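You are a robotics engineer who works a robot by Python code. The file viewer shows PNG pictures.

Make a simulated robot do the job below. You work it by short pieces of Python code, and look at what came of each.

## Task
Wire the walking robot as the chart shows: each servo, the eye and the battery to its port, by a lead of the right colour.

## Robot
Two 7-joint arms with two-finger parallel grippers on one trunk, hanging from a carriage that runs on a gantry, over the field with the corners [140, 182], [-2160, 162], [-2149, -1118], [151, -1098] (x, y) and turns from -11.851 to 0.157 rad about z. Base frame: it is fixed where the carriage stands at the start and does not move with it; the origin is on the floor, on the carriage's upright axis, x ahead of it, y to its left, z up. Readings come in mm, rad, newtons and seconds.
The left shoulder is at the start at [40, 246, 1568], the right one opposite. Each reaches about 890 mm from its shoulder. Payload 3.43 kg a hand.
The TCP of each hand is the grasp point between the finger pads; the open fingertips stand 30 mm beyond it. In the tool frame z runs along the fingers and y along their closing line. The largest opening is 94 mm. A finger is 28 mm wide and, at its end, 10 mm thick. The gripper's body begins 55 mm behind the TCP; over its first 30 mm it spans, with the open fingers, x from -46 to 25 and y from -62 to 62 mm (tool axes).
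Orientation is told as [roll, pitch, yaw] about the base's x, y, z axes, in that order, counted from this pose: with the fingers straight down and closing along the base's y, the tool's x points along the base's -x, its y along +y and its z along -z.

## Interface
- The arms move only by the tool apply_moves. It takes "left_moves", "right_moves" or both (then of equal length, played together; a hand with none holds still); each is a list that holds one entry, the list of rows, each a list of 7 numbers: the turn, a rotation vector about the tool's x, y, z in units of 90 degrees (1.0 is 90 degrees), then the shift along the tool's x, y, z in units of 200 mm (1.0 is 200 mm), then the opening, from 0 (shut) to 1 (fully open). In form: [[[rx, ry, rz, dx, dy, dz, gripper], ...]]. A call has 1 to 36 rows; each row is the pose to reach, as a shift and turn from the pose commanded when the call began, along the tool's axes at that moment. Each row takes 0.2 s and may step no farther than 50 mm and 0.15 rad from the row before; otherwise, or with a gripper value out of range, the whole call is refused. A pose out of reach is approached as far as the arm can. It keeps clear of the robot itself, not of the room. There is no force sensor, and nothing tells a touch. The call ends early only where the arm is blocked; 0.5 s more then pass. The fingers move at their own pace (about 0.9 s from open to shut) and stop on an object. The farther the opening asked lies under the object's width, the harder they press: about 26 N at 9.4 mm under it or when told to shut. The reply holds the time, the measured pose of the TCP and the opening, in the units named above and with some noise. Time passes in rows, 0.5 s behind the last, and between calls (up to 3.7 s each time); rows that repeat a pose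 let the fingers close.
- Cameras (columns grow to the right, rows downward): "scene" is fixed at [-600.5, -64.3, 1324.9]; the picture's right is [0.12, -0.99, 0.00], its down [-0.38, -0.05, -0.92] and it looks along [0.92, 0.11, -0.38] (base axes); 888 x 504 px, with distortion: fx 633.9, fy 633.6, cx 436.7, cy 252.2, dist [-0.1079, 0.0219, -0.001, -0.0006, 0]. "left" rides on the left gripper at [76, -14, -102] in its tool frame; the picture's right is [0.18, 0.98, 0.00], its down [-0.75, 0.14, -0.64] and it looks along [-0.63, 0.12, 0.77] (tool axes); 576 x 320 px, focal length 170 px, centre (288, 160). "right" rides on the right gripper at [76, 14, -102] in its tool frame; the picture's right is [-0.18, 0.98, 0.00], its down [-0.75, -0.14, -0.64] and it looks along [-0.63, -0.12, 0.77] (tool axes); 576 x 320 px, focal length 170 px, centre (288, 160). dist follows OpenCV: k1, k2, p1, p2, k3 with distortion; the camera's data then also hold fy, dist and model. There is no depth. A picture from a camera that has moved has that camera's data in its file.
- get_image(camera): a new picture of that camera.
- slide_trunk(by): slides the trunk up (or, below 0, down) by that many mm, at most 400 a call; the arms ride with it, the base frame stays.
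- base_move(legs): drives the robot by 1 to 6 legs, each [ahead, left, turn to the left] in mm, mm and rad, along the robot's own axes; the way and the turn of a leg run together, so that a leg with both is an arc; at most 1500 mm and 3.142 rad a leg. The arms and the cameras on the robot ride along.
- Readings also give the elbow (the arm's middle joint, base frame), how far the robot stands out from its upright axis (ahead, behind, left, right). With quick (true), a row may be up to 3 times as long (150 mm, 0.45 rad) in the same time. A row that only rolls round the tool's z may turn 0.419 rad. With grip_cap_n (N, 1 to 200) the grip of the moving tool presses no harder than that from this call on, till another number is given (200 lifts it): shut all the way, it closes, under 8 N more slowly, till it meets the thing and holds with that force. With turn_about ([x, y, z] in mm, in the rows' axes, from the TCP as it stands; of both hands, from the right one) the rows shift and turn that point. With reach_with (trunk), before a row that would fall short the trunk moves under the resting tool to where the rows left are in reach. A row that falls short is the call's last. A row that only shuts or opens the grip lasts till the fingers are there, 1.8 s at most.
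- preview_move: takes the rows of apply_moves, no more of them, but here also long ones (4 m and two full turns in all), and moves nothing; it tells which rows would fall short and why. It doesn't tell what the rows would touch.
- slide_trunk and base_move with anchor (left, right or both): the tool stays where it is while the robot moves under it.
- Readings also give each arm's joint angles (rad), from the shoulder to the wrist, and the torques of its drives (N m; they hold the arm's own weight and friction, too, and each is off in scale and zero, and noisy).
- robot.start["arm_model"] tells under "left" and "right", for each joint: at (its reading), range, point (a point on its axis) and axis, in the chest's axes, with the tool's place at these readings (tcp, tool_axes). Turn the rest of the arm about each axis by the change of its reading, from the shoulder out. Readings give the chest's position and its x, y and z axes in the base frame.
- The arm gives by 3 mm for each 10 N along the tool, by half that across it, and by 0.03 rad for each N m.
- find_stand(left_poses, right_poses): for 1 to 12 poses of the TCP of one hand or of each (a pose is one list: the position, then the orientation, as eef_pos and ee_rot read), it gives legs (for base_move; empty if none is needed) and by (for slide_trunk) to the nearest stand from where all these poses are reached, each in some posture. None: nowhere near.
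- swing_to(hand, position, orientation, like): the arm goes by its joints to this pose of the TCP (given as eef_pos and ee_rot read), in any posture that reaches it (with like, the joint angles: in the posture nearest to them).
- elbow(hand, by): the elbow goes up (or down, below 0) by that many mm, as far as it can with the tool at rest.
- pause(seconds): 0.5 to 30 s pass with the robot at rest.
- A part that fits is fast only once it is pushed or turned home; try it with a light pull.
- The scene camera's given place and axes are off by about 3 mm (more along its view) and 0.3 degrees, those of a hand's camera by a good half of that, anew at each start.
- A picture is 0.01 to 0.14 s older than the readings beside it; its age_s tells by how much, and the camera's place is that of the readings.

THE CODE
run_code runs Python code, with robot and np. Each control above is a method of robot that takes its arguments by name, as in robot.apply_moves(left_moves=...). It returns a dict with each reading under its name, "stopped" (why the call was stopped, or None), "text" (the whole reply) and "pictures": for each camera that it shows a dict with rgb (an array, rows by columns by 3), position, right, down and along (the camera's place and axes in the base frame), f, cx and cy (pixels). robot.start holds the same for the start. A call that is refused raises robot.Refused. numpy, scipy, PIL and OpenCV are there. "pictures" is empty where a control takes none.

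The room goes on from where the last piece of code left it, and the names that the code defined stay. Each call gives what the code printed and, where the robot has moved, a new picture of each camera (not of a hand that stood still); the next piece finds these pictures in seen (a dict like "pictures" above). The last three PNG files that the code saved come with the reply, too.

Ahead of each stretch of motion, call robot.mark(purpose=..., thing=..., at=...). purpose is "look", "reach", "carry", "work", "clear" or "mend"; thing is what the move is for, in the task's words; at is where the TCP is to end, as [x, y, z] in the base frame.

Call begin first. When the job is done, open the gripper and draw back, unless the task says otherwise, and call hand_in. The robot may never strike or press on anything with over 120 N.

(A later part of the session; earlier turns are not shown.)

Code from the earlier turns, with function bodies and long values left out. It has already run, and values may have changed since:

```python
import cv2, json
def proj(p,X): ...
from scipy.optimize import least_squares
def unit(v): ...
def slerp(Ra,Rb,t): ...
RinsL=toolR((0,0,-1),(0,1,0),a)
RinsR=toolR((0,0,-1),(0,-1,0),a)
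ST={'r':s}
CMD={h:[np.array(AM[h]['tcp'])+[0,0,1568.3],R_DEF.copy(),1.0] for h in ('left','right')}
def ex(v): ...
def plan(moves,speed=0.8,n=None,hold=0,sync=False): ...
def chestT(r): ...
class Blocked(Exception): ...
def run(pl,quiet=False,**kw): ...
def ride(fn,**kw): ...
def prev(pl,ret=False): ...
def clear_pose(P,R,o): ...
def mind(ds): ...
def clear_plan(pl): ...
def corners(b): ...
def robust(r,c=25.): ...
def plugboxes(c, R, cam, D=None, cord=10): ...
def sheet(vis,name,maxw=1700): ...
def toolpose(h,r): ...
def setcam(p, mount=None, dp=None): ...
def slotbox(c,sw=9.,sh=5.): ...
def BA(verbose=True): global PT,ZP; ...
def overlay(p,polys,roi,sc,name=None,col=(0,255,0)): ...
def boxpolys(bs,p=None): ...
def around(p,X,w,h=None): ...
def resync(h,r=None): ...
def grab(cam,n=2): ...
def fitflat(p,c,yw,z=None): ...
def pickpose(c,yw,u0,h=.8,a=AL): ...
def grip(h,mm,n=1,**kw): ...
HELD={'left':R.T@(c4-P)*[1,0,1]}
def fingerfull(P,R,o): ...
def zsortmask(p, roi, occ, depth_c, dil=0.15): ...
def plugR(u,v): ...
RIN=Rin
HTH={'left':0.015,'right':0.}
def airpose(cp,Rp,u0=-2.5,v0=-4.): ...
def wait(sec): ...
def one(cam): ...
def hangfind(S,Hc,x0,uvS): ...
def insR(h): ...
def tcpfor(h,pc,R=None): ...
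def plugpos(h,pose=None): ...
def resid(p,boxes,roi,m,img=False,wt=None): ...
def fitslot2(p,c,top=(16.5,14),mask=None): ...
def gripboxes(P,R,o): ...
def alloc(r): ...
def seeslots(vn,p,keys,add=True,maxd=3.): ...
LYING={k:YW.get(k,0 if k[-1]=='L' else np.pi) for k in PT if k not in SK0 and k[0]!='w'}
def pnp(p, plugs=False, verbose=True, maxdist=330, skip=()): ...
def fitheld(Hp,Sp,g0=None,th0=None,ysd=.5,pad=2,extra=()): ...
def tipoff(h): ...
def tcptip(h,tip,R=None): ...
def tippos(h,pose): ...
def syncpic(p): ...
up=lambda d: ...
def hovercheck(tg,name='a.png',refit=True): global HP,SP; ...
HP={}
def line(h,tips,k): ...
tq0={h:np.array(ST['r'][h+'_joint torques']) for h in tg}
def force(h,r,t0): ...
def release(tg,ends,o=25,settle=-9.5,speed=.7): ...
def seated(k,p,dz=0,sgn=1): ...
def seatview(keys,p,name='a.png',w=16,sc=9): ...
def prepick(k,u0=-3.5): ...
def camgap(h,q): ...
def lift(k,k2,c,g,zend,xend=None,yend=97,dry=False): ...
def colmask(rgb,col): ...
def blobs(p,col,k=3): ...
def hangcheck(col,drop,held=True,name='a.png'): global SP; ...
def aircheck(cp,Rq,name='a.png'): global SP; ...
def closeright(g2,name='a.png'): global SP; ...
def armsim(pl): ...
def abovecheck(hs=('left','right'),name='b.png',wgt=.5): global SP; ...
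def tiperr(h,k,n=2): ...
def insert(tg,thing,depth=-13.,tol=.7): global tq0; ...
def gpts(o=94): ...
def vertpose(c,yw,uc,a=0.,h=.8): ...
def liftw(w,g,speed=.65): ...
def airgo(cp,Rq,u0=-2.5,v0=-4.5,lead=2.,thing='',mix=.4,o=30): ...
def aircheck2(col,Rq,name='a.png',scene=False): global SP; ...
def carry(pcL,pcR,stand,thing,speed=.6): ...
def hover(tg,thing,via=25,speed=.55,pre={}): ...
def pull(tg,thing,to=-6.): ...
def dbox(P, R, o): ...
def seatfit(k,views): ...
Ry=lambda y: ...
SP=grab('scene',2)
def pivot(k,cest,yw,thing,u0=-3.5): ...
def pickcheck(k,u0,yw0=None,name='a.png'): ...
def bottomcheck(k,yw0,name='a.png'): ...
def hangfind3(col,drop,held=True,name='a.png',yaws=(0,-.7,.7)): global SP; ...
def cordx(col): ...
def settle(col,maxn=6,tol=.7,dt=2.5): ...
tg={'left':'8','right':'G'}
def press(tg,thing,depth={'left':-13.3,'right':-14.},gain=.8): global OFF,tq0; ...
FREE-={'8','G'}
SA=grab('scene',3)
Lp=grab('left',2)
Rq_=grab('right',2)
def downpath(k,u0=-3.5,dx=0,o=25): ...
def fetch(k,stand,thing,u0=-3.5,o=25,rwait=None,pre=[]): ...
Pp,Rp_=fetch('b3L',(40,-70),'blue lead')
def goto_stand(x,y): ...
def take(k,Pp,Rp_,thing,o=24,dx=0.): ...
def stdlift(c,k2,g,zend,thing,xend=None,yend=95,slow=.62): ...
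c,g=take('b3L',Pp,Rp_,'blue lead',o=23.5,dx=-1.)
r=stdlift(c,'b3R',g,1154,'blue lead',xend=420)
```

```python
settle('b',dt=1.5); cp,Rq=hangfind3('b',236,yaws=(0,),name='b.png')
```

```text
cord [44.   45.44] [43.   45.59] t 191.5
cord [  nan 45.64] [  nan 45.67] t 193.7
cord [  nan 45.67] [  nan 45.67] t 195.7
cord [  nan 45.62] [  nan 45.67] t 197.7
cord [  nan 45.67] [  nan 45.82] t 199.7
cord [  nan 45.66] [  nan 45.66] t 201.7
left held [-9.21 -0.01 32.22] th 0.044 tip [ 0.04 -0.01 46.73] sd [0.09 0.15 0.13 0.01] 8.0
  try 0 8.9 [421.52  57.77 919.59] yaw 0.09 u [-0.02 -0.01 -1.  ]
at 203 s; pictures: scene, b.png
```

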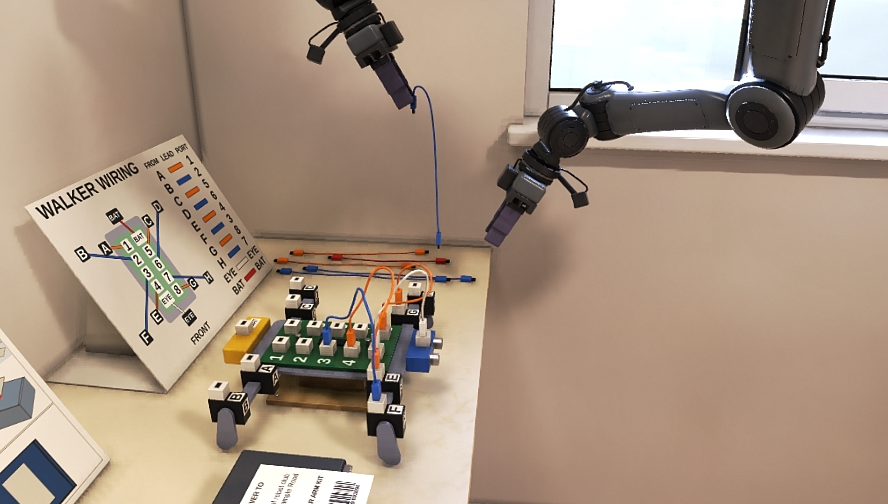

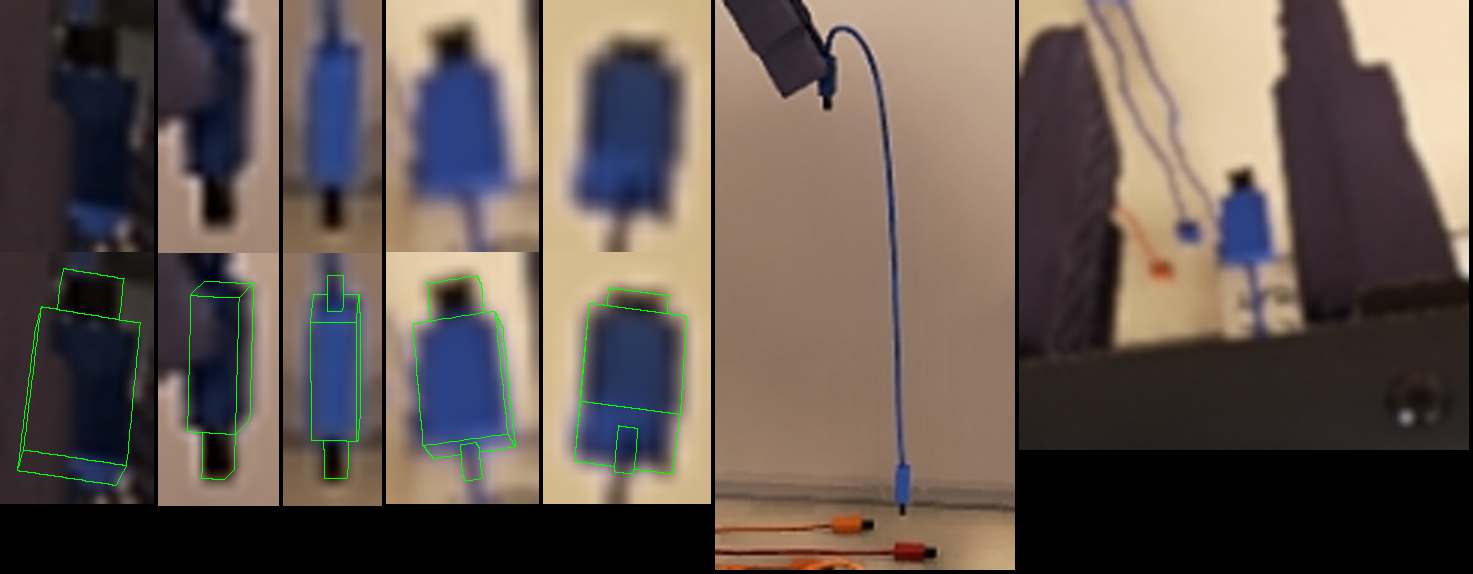

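```python
def cordx(col):
    p=one('scene'); u=proj(p,plugpos('left')+[0,-40,-110])[0]; f=p['rgb'][int(u[1])-6:int(u[1])+6,int(u[0])-22:int(u[0])+32].astype(float).mean(0)
    from scipy.ndimage import median_filter
    d=np.linalg.norm(f-median_filter(f,(11,1)),axis=1); i=int(np.argmax(d)); w=d[max(i-2,0):i+3]**2; return (np.arange(max(i-2,0),max(i-2,0)+len(w))*w).sum()/w.sum()
def settle(col,maxn=3,tol=.8,dt=1.5):
    for i in range(maxn):
        a=cordx(col); wait(.5); b=cordx(col); print('cord',round(a,2),round(b,2),'t',ST['r']['t'])
        if abs(a-b)<tol: return True
        wait(dt)
print(cordx('b'))
cp,Rq=airgo(cp,Rq,thing='blue lead, second plug',mix=.5,lead=0.,o=29,u0=-3,v0=-3.5)
cp,Rq2,g2=aircheck2('b',Rq,scene=True)
```

```text
19.308089653636614
{'right': {'table': 88, 'wallx': 150, 'wally': 519, 'sill': 81, 'walker': 118, 'chart': 334}} {'right': ([0.45, 0.08, -0.95, 1.19, -0.95, -0.64, 0.24], [246.0, -319.0, 1209.0], 156)} every row is in reach
right [423.5  38.4 941.6] err [0.86 0.53 0.24] rot err [ 8. -0. -3.] open 29.0 q [0.454, 0.084, -0.942, 1.196, -0.956, -0.63, 0.246] el [243.6, -318.5, 1204.5]
t 205.2 chest [40.2, -71.8, 1505.8] stopped None
[420.89  58.2  914.43] [array([-0.9,  0.2]), array([-0.5, -0.1])] [422.3   59.24 920.39]
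plug [421.39  60.64 918.63  -0.01   0.03   0.01] g [-8.36  0.84 32.25] u0 -4.8 v0 -0.2 rot in hand [-0.01 -0.   -0.01] [0.05 0.09 0.08 0.01 0.02 0.  ]
at 205 s; pictures: scene, right, a.png
```

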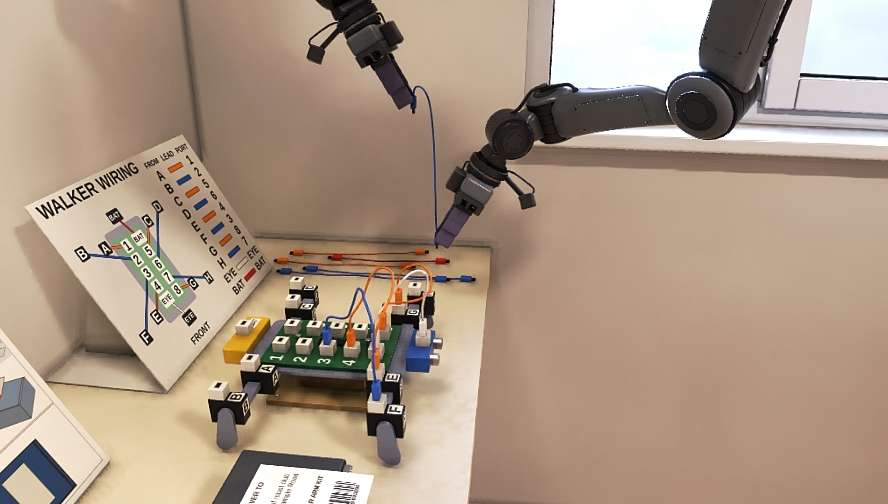

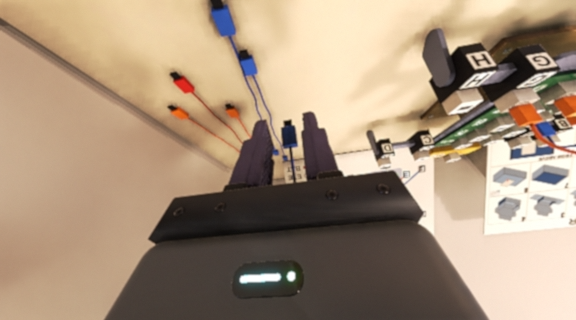

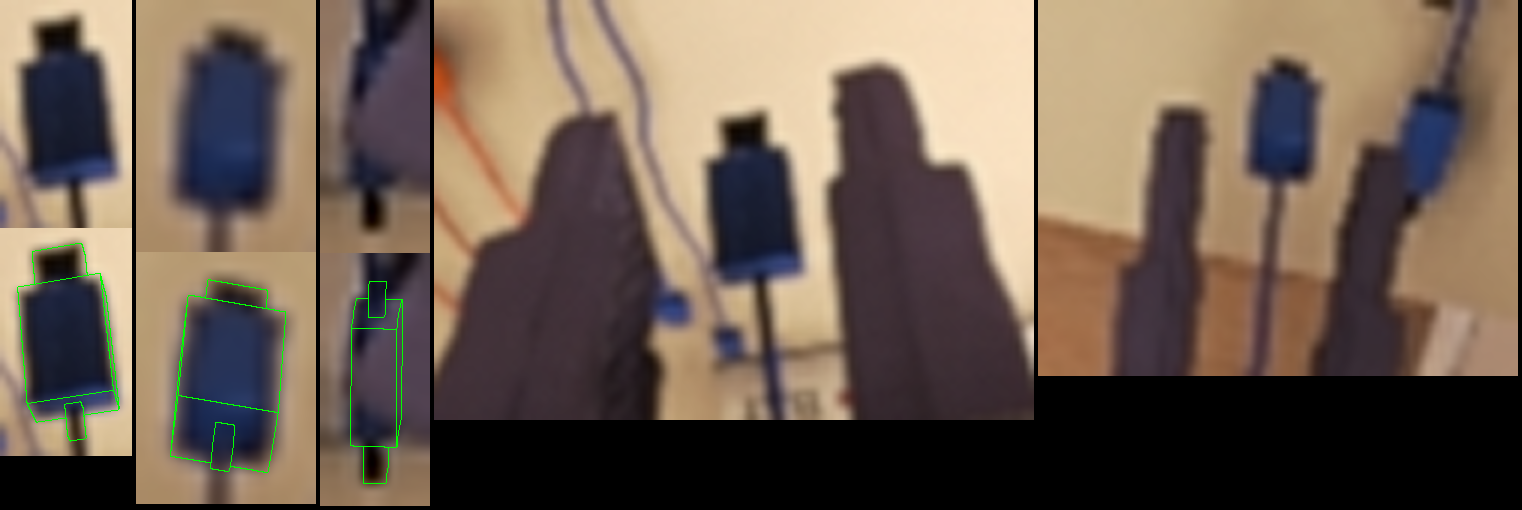

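```python
closeright(g2,'b.png')
r=carry((148,148,1000),(262,60,1000),(-190,-55),'blue lead to servo H and port 7')
abovecheck(name='a.png',wgt=.5)
```

```text
opening 13.1
right held [-8.36  0.4  32.28] th -0.03 tip [-0.22  0.4  47.43] sd [0.2  0.09 0.23 0.02] 11.6
u0 -4.8 v0 -0.1
{'left': {'table': 169, 'wallx': 160, 'wally': 282, 'sill': 217, 'walker': 121, 'chart': 183}, 'right': {'table': 93, 'wallx': 85, 'wally': 521, 'sill': 23, 'walker': 129, 'chart': 338}} {'left': ([0.47, 1.11, -1.07, 1.89, -0.88, -0.06, 0.46], [173.0, 466.0, 1357.0], 182), 'right': ([0.61, 0.06, -0.82, 1.21, -1.21, -0.69, 0.43], [293.0, -315.0, 1240.0], 155)} every row is in reach
left [ 378.4  157.3 1023.1] err [0.39 1.   0.89] rot err [ 3.  3. -5.] open 12.7 q [0.469, 1.11, -1.058, 1.894, -0.897, -0.056, 0.463] el [171.7, 469.8, 1355.6]
right [ 492.6   21.4 1023. ] err [-0.18  0.85 -1.47] rot err [-6.  4.  6.] open 13.1 q [0.623, 0.052, -0.829, 1.192, -1.216, -0.682, 0.438] el [296.0, -312.0, 1239.7]
t 208.4 chest [40.2, -71.8, 1505.8] stopped None
left side will reach y 562.0
left [ 150.   175.4 1022.6] err [1.74 0.63 1.59] rot err [ 3.  3. -4.] open 12.7 q [0.469, 1.108, -1.058, 1.894, -0.899, -0.056, 0.463] el [-55.5, 482.7, 1353.8]
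right [ 262.5   39.4 1022.6] err [-0.68  0.25 -0.67] rot err [-6. -3. -0.] open 13.1 q [0.614, 0.058, -0.831, 1.206, -1.203, -0.689, 0.438] el [62.8, -295.3, 1238.4]
t 210.4 chest [-189.3, -53.7, 1504.6] stopped None
[[1.0, 0.0, -0.0001], [0.0, 1.0, 0.0001], [0.0001, -0.0001, 1.0]]
left pnp [ 0.14 -0.6   0.24 -0.48 -0.21 -0.57] [] ['H', '6', '7']
left held [-8.95  0.79 31.66] th 0.01 tip [-0.2   0.79 46.47] sd [0.13 0.35 0.16 0.01] 9.2
   tip change [-0.24  0.8  -0.25]
right pnp [ 0.7   0.39  0.4   0.31 -0.3  -0.17] [] ['H', '7']
right held [-8.16  0.45 31.9 ] th -0.032 tip [-0.03  0.45 47.06] sd [0.14 0.1  0.18 0.01] 11.8
   tip change [ 0.19  0.05 -0.36]
at 210 s; pictures: scene, right, left, b.png, a.png
```

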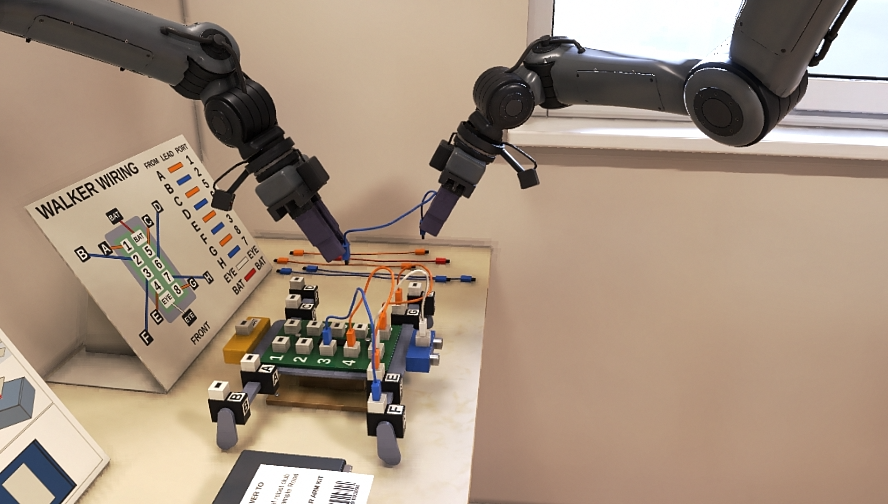

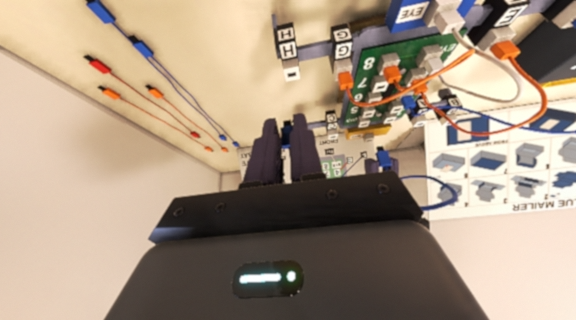

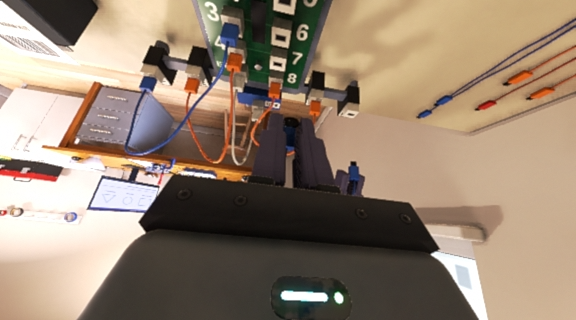

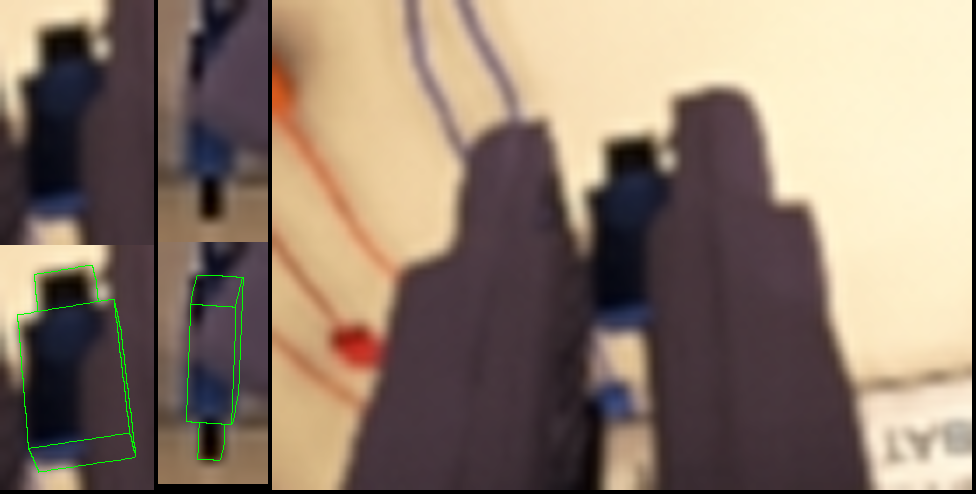

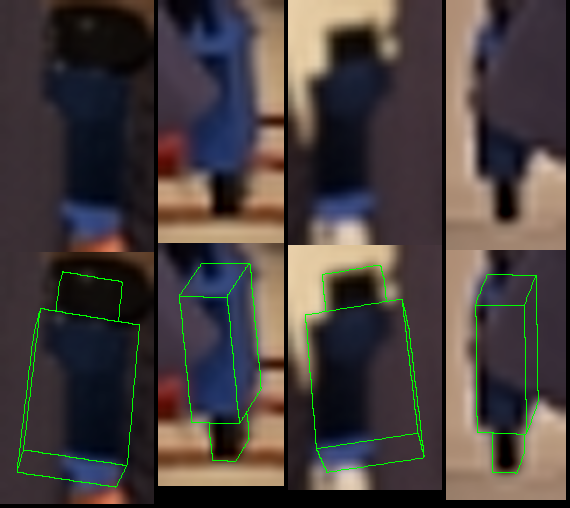

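```python
HELD['left'][1]=.15
tg={'left':'7','right':'H'}
hover(tg,'blue lead to servo H and port 7',via=28,speed=.5);
```

```text
{'left': ([0.39, 0.98, -1.13, 1.74, -0.77, -0.12, 0.33], [-57.0, 459.0, 1314.0], 179), 'right': ([0.58, 0.02, -0.91, 1.02, -0.99, -0.61, 0.24], [53.0, -282.0, 1232.0], 155)} every row is in reach
left [131.8 156.3 947.2] err [1.38 0.97 0.82] rot err [ 1. -3.  2.] open 12.7 q [0.382, 0.986, -1.124, 1.737, -0.77, -0.122, 0.33] el [-56.7, 459.2, 1312.6]
right [252.4  50.  955.5] err [-1.29 -1.57 -0.67] rot err [ 3. -2.  0.] open 13.1 q [0.581, 0.023, -0.915, 1.025, -0.983, -0.606, 0.237] el [54.5, -283.7, 1230.8]
t 212.8 chest [-189.7, -53.7, 1504.6] stopped None
left pnp [-0.05 -0.49 -0.64  0.36  0.75 -0.19] [('7', [-0.3, 0.0])] ['H', '5', '6', '7', '2']
left 7 tip-slot [0.87 0.78 5.82] rot err [ 1. -2.  2.] open 12.7
no landmarks
right H tip-slot [-0.58 -1.08  5.29] rot err [ 3. -2.  1.] open 13.1
at 213 s; pictures: scene, right, left, a.png
```

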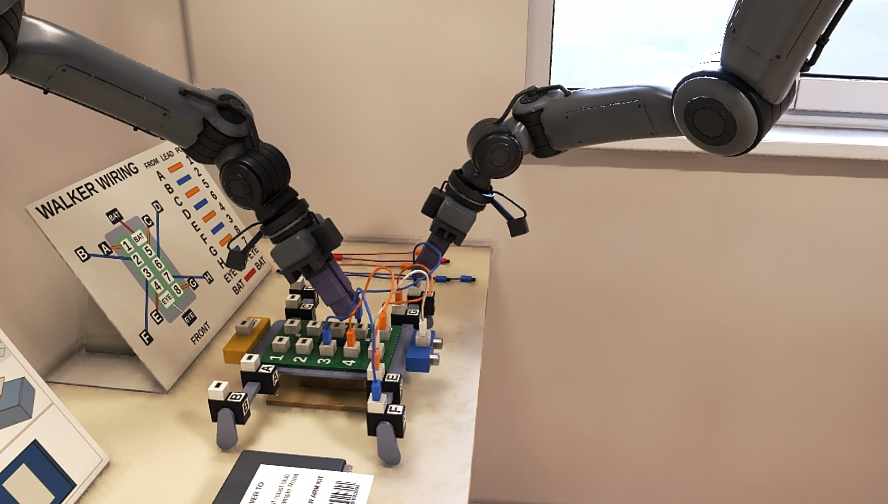

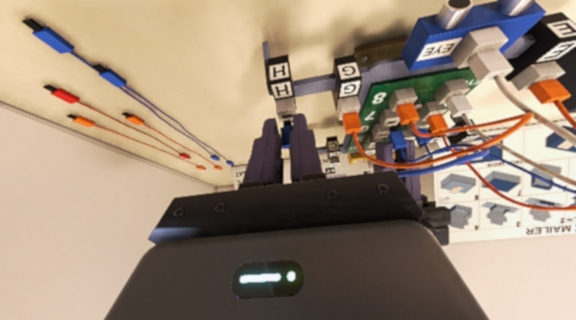

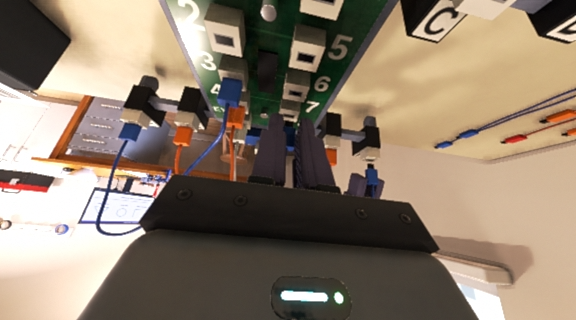

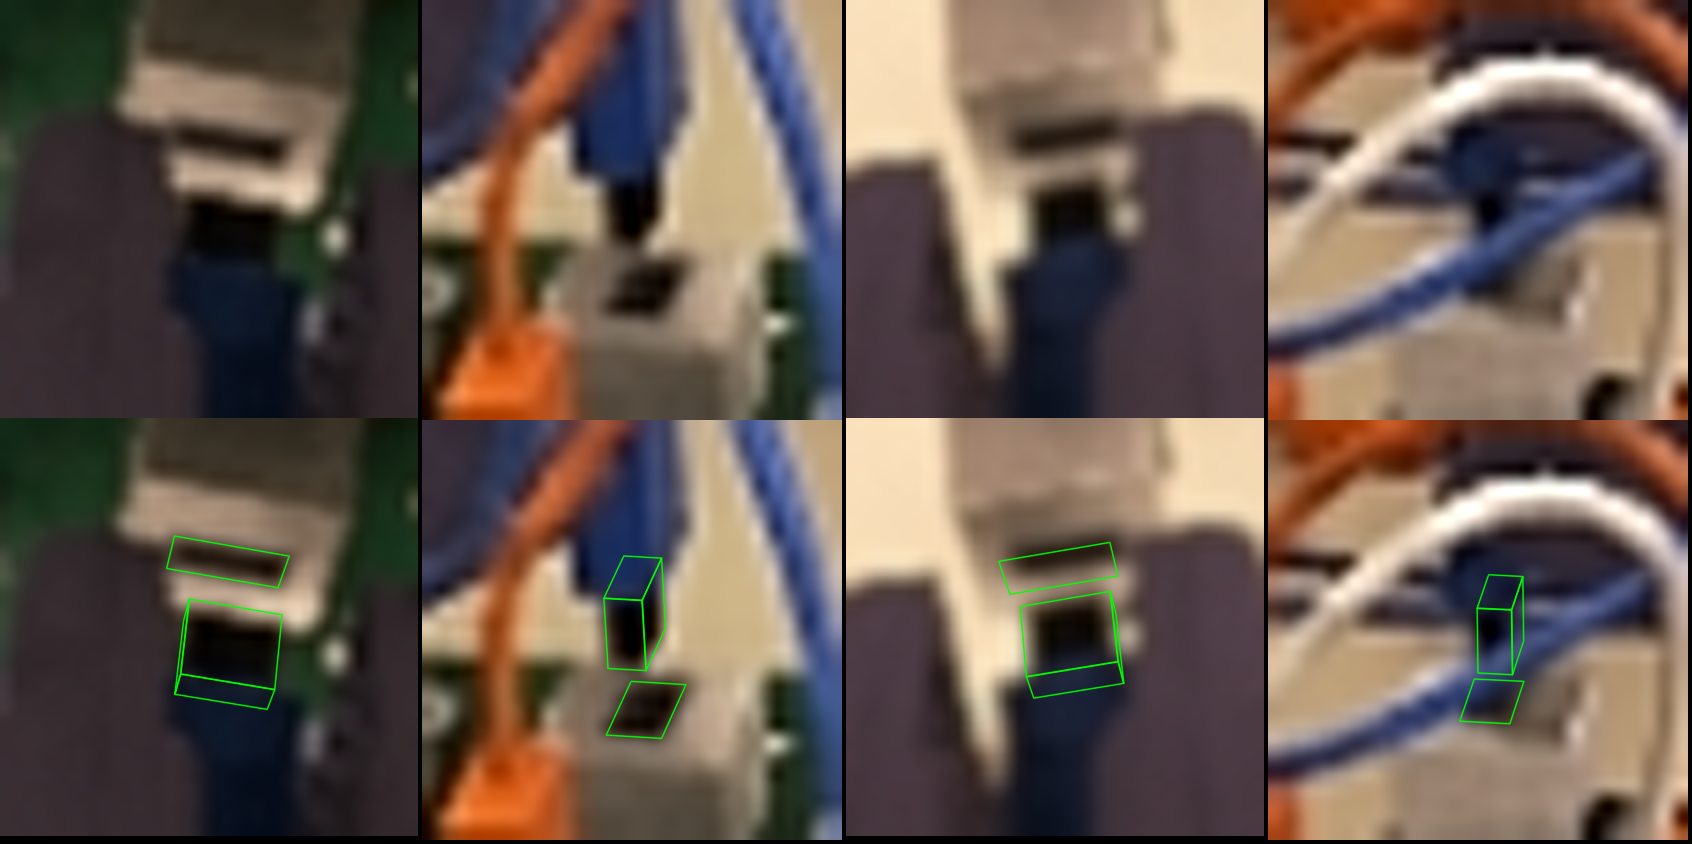

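```python
BIAS={'left':np.array([.2,-.5,0,0,0,0]),'right':np.array([.55,.2,.65,0,0,0])}
HOLDING={'left':False,'right':False}
SEAT={}
def pnp(p,plugs=False,verbose=True,maxdist=330,skip=(),force_=()):
    h=p['cam']; p.pop('tp',None); setcam(p); P,R=p['tp']; ins=abs(R[2,2]+.866)<.06 and R[2,0]<-.3; b0=BIAS[h]*ins
    base=p['tp']; setcam(p,None,b0); occ=alloc(p['r']); ob=[]; vis=[]; H,W=p['rgb'].shape[:2]
    for hh in ('left','right'):
        if p['r'][hh+'_opening']<15:
            Pq,Rq=toolpose(hh,p['r']); Pq=Pq+BIAS[hh][:3]; occ+=plugboxes(Pq+Rq@HELD[hh],Rq@ex([0,HTH[hh],0])@RIN,p['position'],cord=0)
    def seen_(c,w=3,hh=2):
        u=proj(p,c)[0]
        if (c-p['position'])@p['along']<30 or not(12<u[0]<W-12 and 8<u[1]<H-8) or np.linalg.norm(c-p['position'])>maxdist: return False
        return zsortmask(p,(int(u[0])-w,int(u[1])-hh+1,int(u[0])+w+1,int(u[1])+hh),occ,c-30*p['along']).all()
    for k in FREE:
        c=PT[k]
        if k in skip or not seen_(c) or unit(p['position']-c)[2]<.3: continue
        o=fitslot2(p,c,mask=lambda p,roi:zsortmask(p,roi,occ,c-25*p['along']))
        if o is None: continue
        c1,e,con,big=o; ok=con>55 and e<(.16 if k in force_ else .1)*con and np.linalg.norm(proj(p,c1)-proj(p,c))<2.5
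        cv2.putText(big,k+('' if ok else ' X'),(2,12),0,.45,(255,0,0),1); vis.append(big)
        if ok: ob.append((k,proj(p,c1)[0],.15 if h=='left' else .22))
    if plugs:
        for k,yw in LYING.items():
            if not seen_(PT[k],6,3): continue
            c,y,v=fitflat(p,PT[k],yw)
            if np.linalg.norm(c-PT[k])<3: ob.append((k,proj(p,c)[0],.35))
    d=b0
    if ob:
        X=np.array([PT[o[0]] for o in ob]); U=np.array([o[1] for o in ob]); sg=np.array([o[2] for o in ob])[:,None]
        f=lambda d:np.r_[robust((proj(setcam(dict(p),None,d),X)-U)/sg,2.),(d-b0)/[.5,.5,.5,1.1,1.1,1.1]]
        d=least_squares(f,b0).x
    p['tp']=(P+d[:3],ex(d[3:]/1000)@R); setcam(p); p['ob']=ob
    if verbose: print(h,'pnp',d,[(o[0],e.round(1).tolist()) for o,e in zip(ob,proj(p,X)-U) if np.abs(e).max()>.3] if ob else '',[o[0] for o in ob])
    return vis
def tiperr(h,k,n=2):
    p=grab(h,n); HP[h]=p; low=tippos(h,p['tp'])[2]-PT[k][2]<3.5; pnp(p,verbose=False,skip=(k,) if low else (),force_=(k,)); e=tippos(h,p['tp'])-PT[k]; print(h,k,'tip',e,[o[0] for o in p['ob']]); return e
def hovercheck(tg,name='a.png'):
    global SP
    SP=grab('scene',3); ims=[]; out={}
    for h,k in tg.items():
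        out[h]=tiperr(h,k,3); p=HP[h]; P,R=p['tp']
        pb=plugboxes(P+R@HELD[h],R@ex([0,HTH[h],0])@RIN,p['position'],cord=0); nb=[b for b in pb if b[3]=='nose']
        sl=[corners(slotbox(PT[k],10,5.1)[0])[[0,2,6,4]]]
        for q,w,sc in ((p,19,11),(SP,14,15)):
            roi=around(q,PT[k]+up(7),w); ims.append(np.vstack([overlay(q,[],roi,sc),overlay(q,boxpolys(nb,q)+sl,roi,sc)]))
    sheet(ims,name,1800); return out
hovercheck(tg);
```

```text
left 7 tip [0.87 0.76 5.81] ['H', '5', '6', '7', '2']
right H tip [ 0.28 -0.69  6.24] ['H']
at 213 s; pictures: a.png
```

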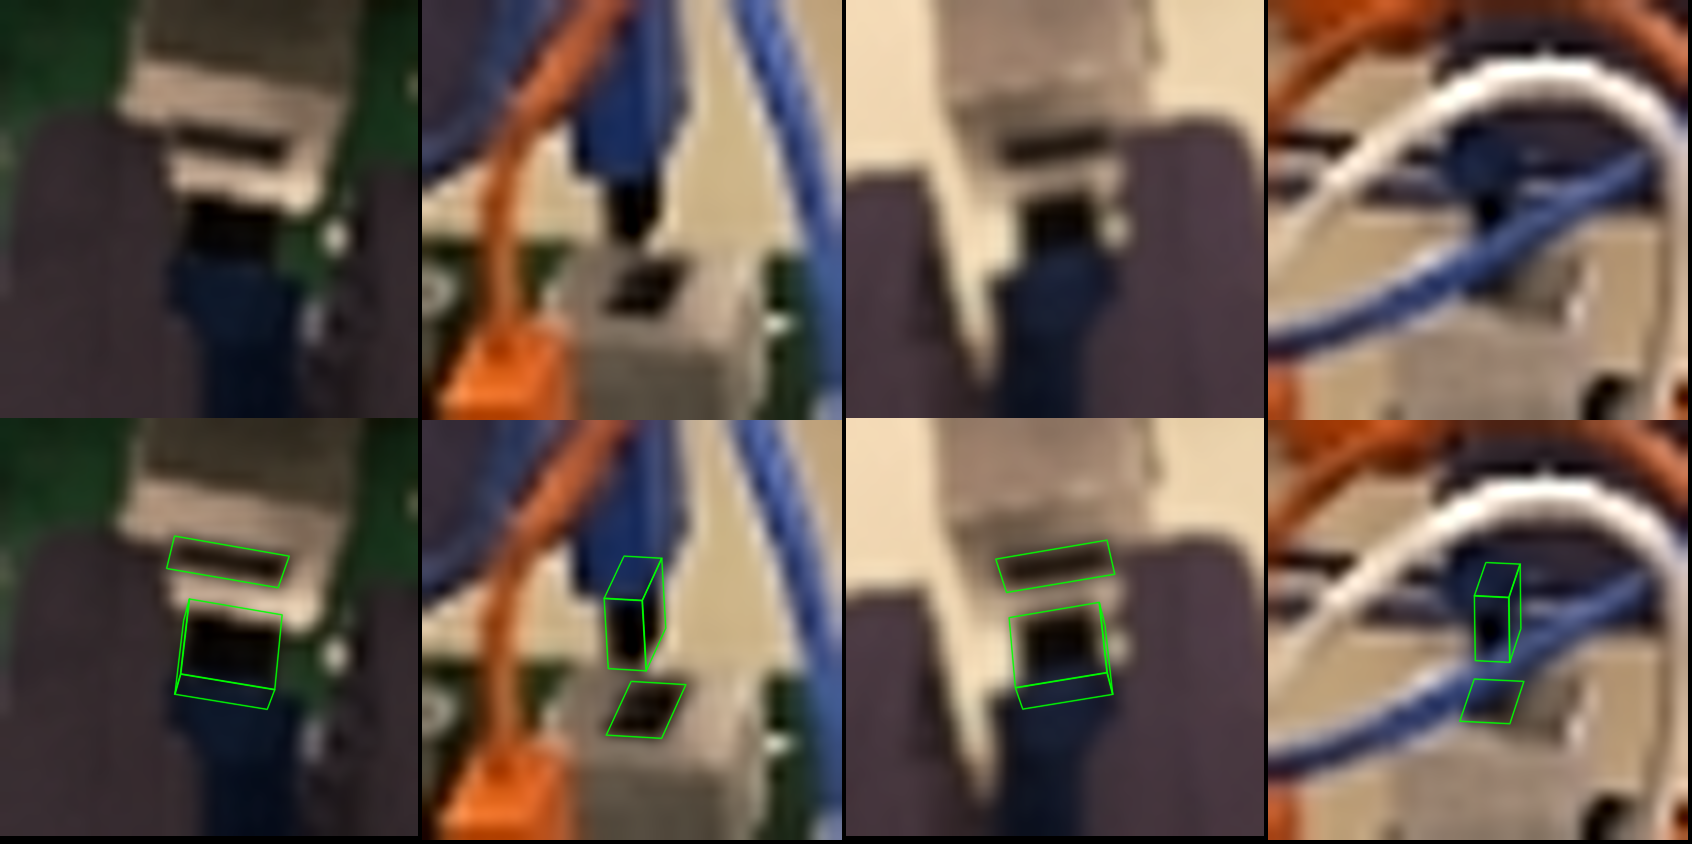

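```python
ok=press(tg,'blue lead: press plugs into servo H and port 7')
if ok: print('holds',pull(tg,'blue lead: light pull on both plugs'))
```

```text
left 7 tip [0.88 0.77 5.83] ['H', '5', '6', '7', '2']
right H tip [ 0.29 -0.68  6.25] ['H']
forces {'left': array([-2.48,  2.25, 11.83]), 'right': array([-4.31, -4.72, 14.88])}
left 7 tip [ 0.46 -0.31 -8.64] ['5', '6', '2']
right H tip [ 0.44  0.51 -7.16] []
at 214 s; pictures: scene, right, left, a.png
```

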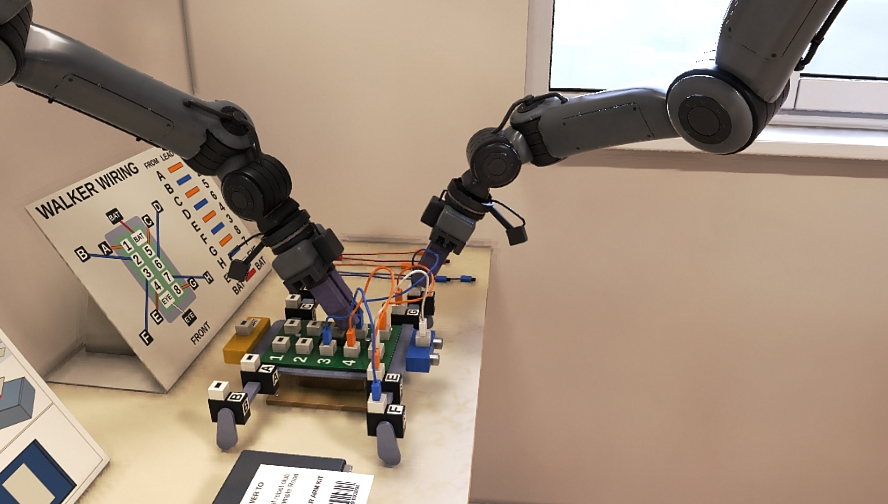

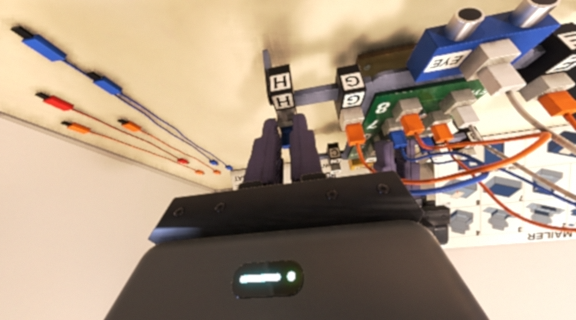

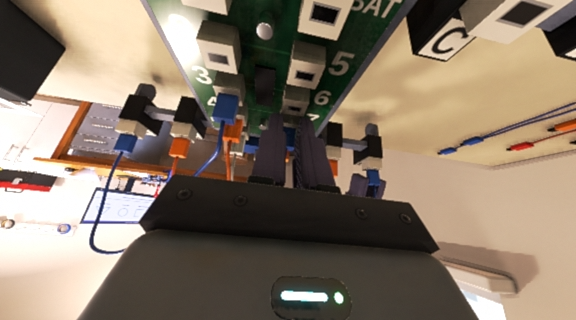

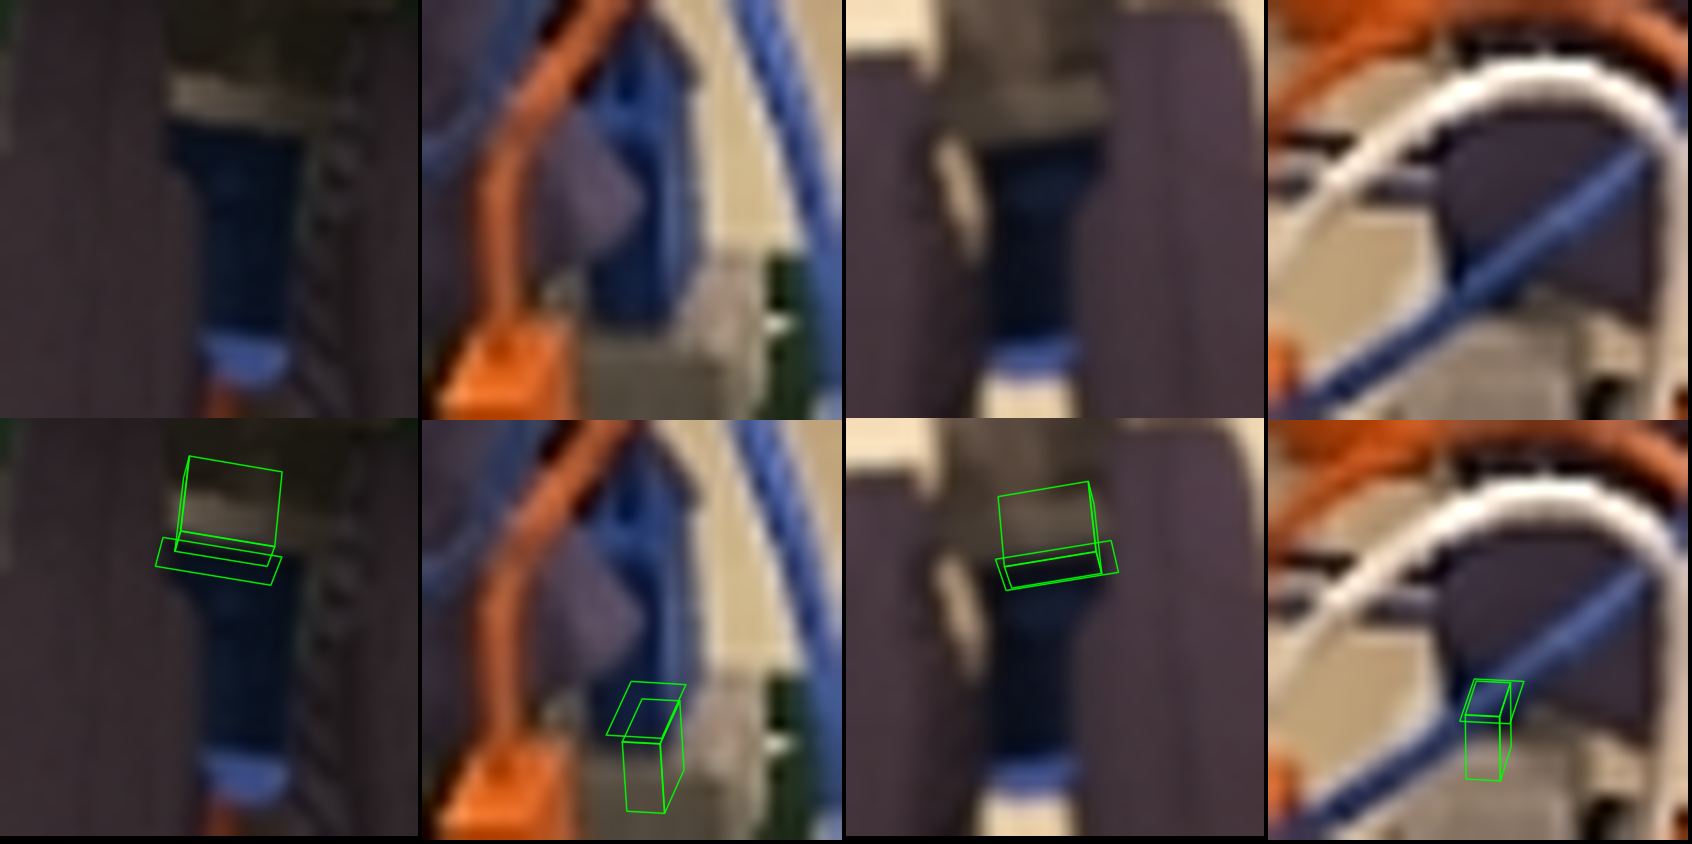

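```python
pa=HP['right']
r=run({'right':line('right',[OFF['right']+up(-15),OFF['right']+up(-15.6)],'H')},quiet=True); print(force('right',r,tq0['right'])); e=tiperr('right','H',3); pb_=HP['right']
def shift(a,b,roi):
    f=lambda p:cv2.cvtColor(p['rgb'],cv2.COLOR_RGB2GRAY)[roi[1]:roi[3],roi[0]:roi[2]].astype(np.float32)
    W=np.eye(2,3,dtype=np.float32); cv2.findTransformECC(f(a),f(b),W,cv2.MOTION_TRANSLATION,(3,60,1e-5),None,3); return W[:,2]
print('servo moved in picture by',shift(pa,pb_,(262,55,300,112)))
print('holds',pull(tg,'blue lead: light pull on both plugs'))
```

```text
[-6.37 -5.09 20.92]
right H tip [ 0.72  0.69 -7.06] []
servo moved in picture by [ 0.01 -0.08]
left 7 tip [ 0.17  0.04 -6.69] ['5', 'BAT', '6', '2']
   pull force [ 1.03 -0.79 -7.52]
right H tip [ 1.01  0.65 -7.85] []
   pull force [ 1.29  0.98 -3.46]
holds True
at 216 s; pictures: scene
```

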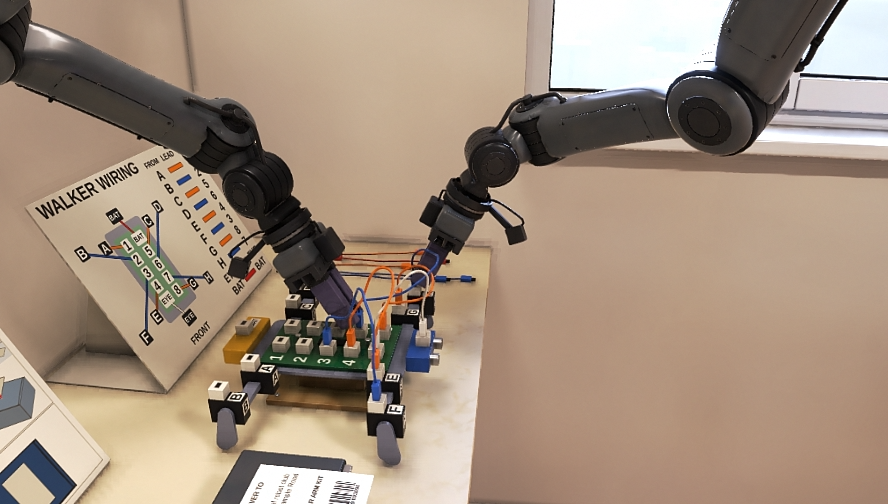

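```python
robot.mark(purpose='work',thing='blue lead: press plug into port 7 again',at=tcptip('left',PT['7']+up(-8))[0].tolist())
r=run({'left':line('left',[OFF['left']+up(z) for z in (-10,-12.5,-14.2)],'7')},quiet=True); print(force('left',r,tq0['left'])); e0=tiperr('left','7',3)
r=run({'left':line('left',[OFF['left']+up(z) for z in (-10.5,-8.2)],'7')},quiet=True); print(force('left',r,tq0['left'])); e1=tiperr('left','7',3)
```

```text
[-3.63  3.26 12.98]
left 7 tip [ 0.46 -0.12 -8.4 ] ['C', '5', 'BAT', '6', '2']
[ 0.49  0.83 -5.09]
left 7 tip [ 0.54 -0.07 -8.51] ['C', '5', 'BAT', '6', '2']
at 217 s; pictures: scene
```

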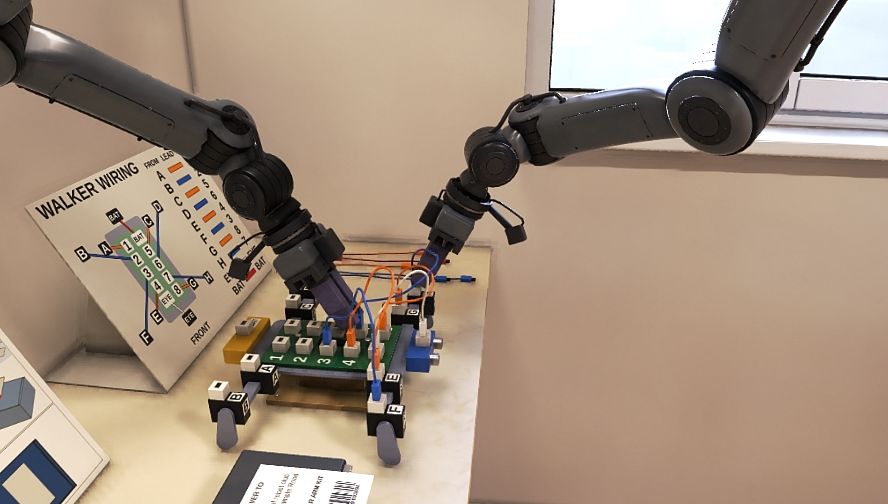

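```python
robot.mark(purpose='clear',thing='blue lead',at=[165,225,1005])
r=release(tg,{'left':[((165,225,1005),RinsL,28)],'right':[((275,-50,1000),RinsR,30)]}); FREE-={'7','H'}; print(r['stands out'])
SA=grab('scene',3); Lq=grab('left',2); Rq_=grab('right',2); pnp(Lq); pnp(Rq_,True)
sheet([overlay(SA,[],(290,235,470,400),5),overlay(Lq,[],(150,20,400,200),3.5)],'a.png')
ch=np.array(r['chest position'])
for z in (945,1000,1060):
  for x in (380,450,520):
    out=[]
    for y in (170,210,250,290):
        t=prev(plan({'right':[(ch*[1,1,0]+[x,60,z+40],RinsR),(ch*[1,1,0]+[x,y-20,z],RinsR)]})); out.append('ok' if 'every row' in t else t[t.find('(row')+8:][:34])
    print(z,x,out)
```

```text
left [ 165.1  222.8 1006.2] err [ 0.1 -2.2  1.2] rot err [ 2.  5. -6.] open 29.1 q [0.48, 1.117, -1.044, 1.761, -0.941, 0.002, 0.356] el [-54.5, 483.3, 1359.2]
right [ 273.6  -48.9 1000.1] err [-1.4  1.1  0.1] rot err [-5.  3.  3.] open 29.9 q [0.567, 0.237, -0.771, 1.264, -1.218, -0.559, 0.349] el [49.3, -358.2, 1233.3]
t 220.2 chest [-190.9, -53.7, 1504.9] stopped None
[533.0, 94.0, 617.0, 388.0]
left pnp [ 1.18 -0.42 -0.41 -0.04 -0.62 -0.3 ] [] ['C', '5', 'BAT', '6', '1', 'D', '2']
right pnp [0.55 0.2  0.65 0.   0.   0.  ]  []
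945 380 ['ok', 'ok', 'ok', 'ok']
945 450 ['ok', 'ok', 'ok', "the arm would meet the robot's bod"]
945 520 ['ok', 'joint 2, 3 at its end (1 is at the', 'joint 2, 3 at its end (1 is at the', "the arm would meet the robot's bod"]
1000 380 ['ok', 'ok', 'ok', 'ok']
1000 450 ['ok', 'ok', 'ok', ' joint 2 at its end (1 is at the s']
1000 520 ['ok', 'ok', 'joint 2 at its end (1 is at the sh', "the arm would meet the robot's bod"]
1060 380 ['ok', 'ok', 'ok', 'ok']
1060 450 ['ok', 'ok', 'ok', 'ok']
1060 520 ['ok', 'ok', 'ok', ' joint 2 at its end (1 is at the s']
at 220 s; pictures: scene, right, left, a.png
```

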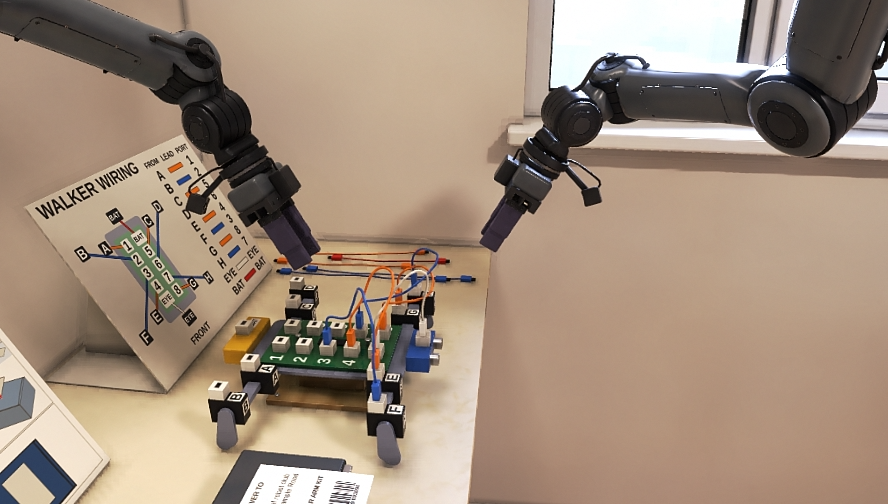

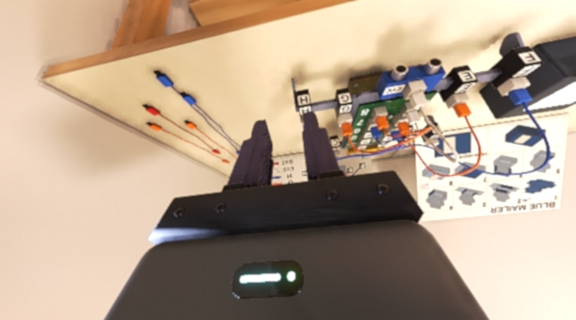

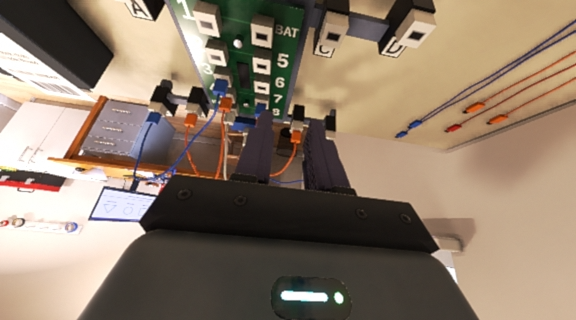

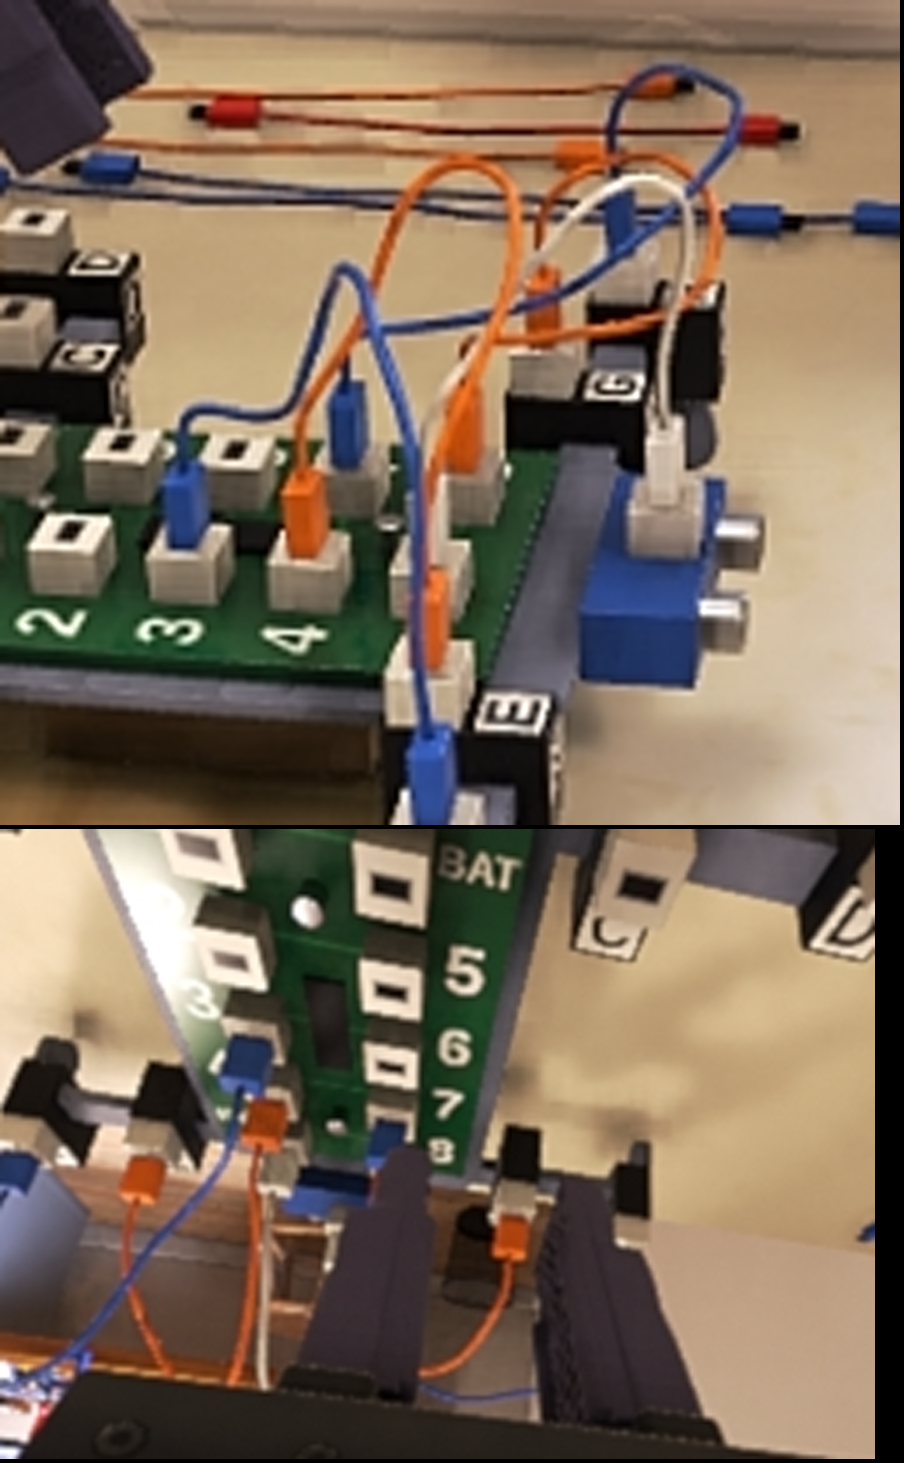

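```python
import inspect
from PIL import Image
SP=grab('scene',2)
Image.fromarray(np.clip(SP['rgb'],0,255).astype(np.uint8)).resize((1776,1008),Image.LANCZOS).save('s.png')
Lp=grab('left',1); Rp0=grab('right',1)
Image.fromarray(np.vstack([np.clip(Lp['rgb'],0,255),np.clip(Rp0['rgb'],0,255)]).astype(np.uint8)).resize((1152,1280),Image.LANCZOS).save('h.png')
print(ST['r'].keys())
```

```text
dict_keys(['stopped', 'text', 't', 'left_eef_pos', 'left_ee_rot', 'left_opening', 'left_joint angles', 'left_joint torques', 'left_elbow', 'right_eef_pos', 'right_ee_rot', 'right_opening', 'right_joint angles', 'right_joint torques', 'right_elbow', "left joints allow a turn about the tool's z of", "right joints allow a turn about the tool's z of", 'trunk travel left (down, up)', 'robot x, y, heading', 'stands out', 'chest position', 'chest axes', 'pictures'])
at 220 s; pictures: s.png, h.png
```

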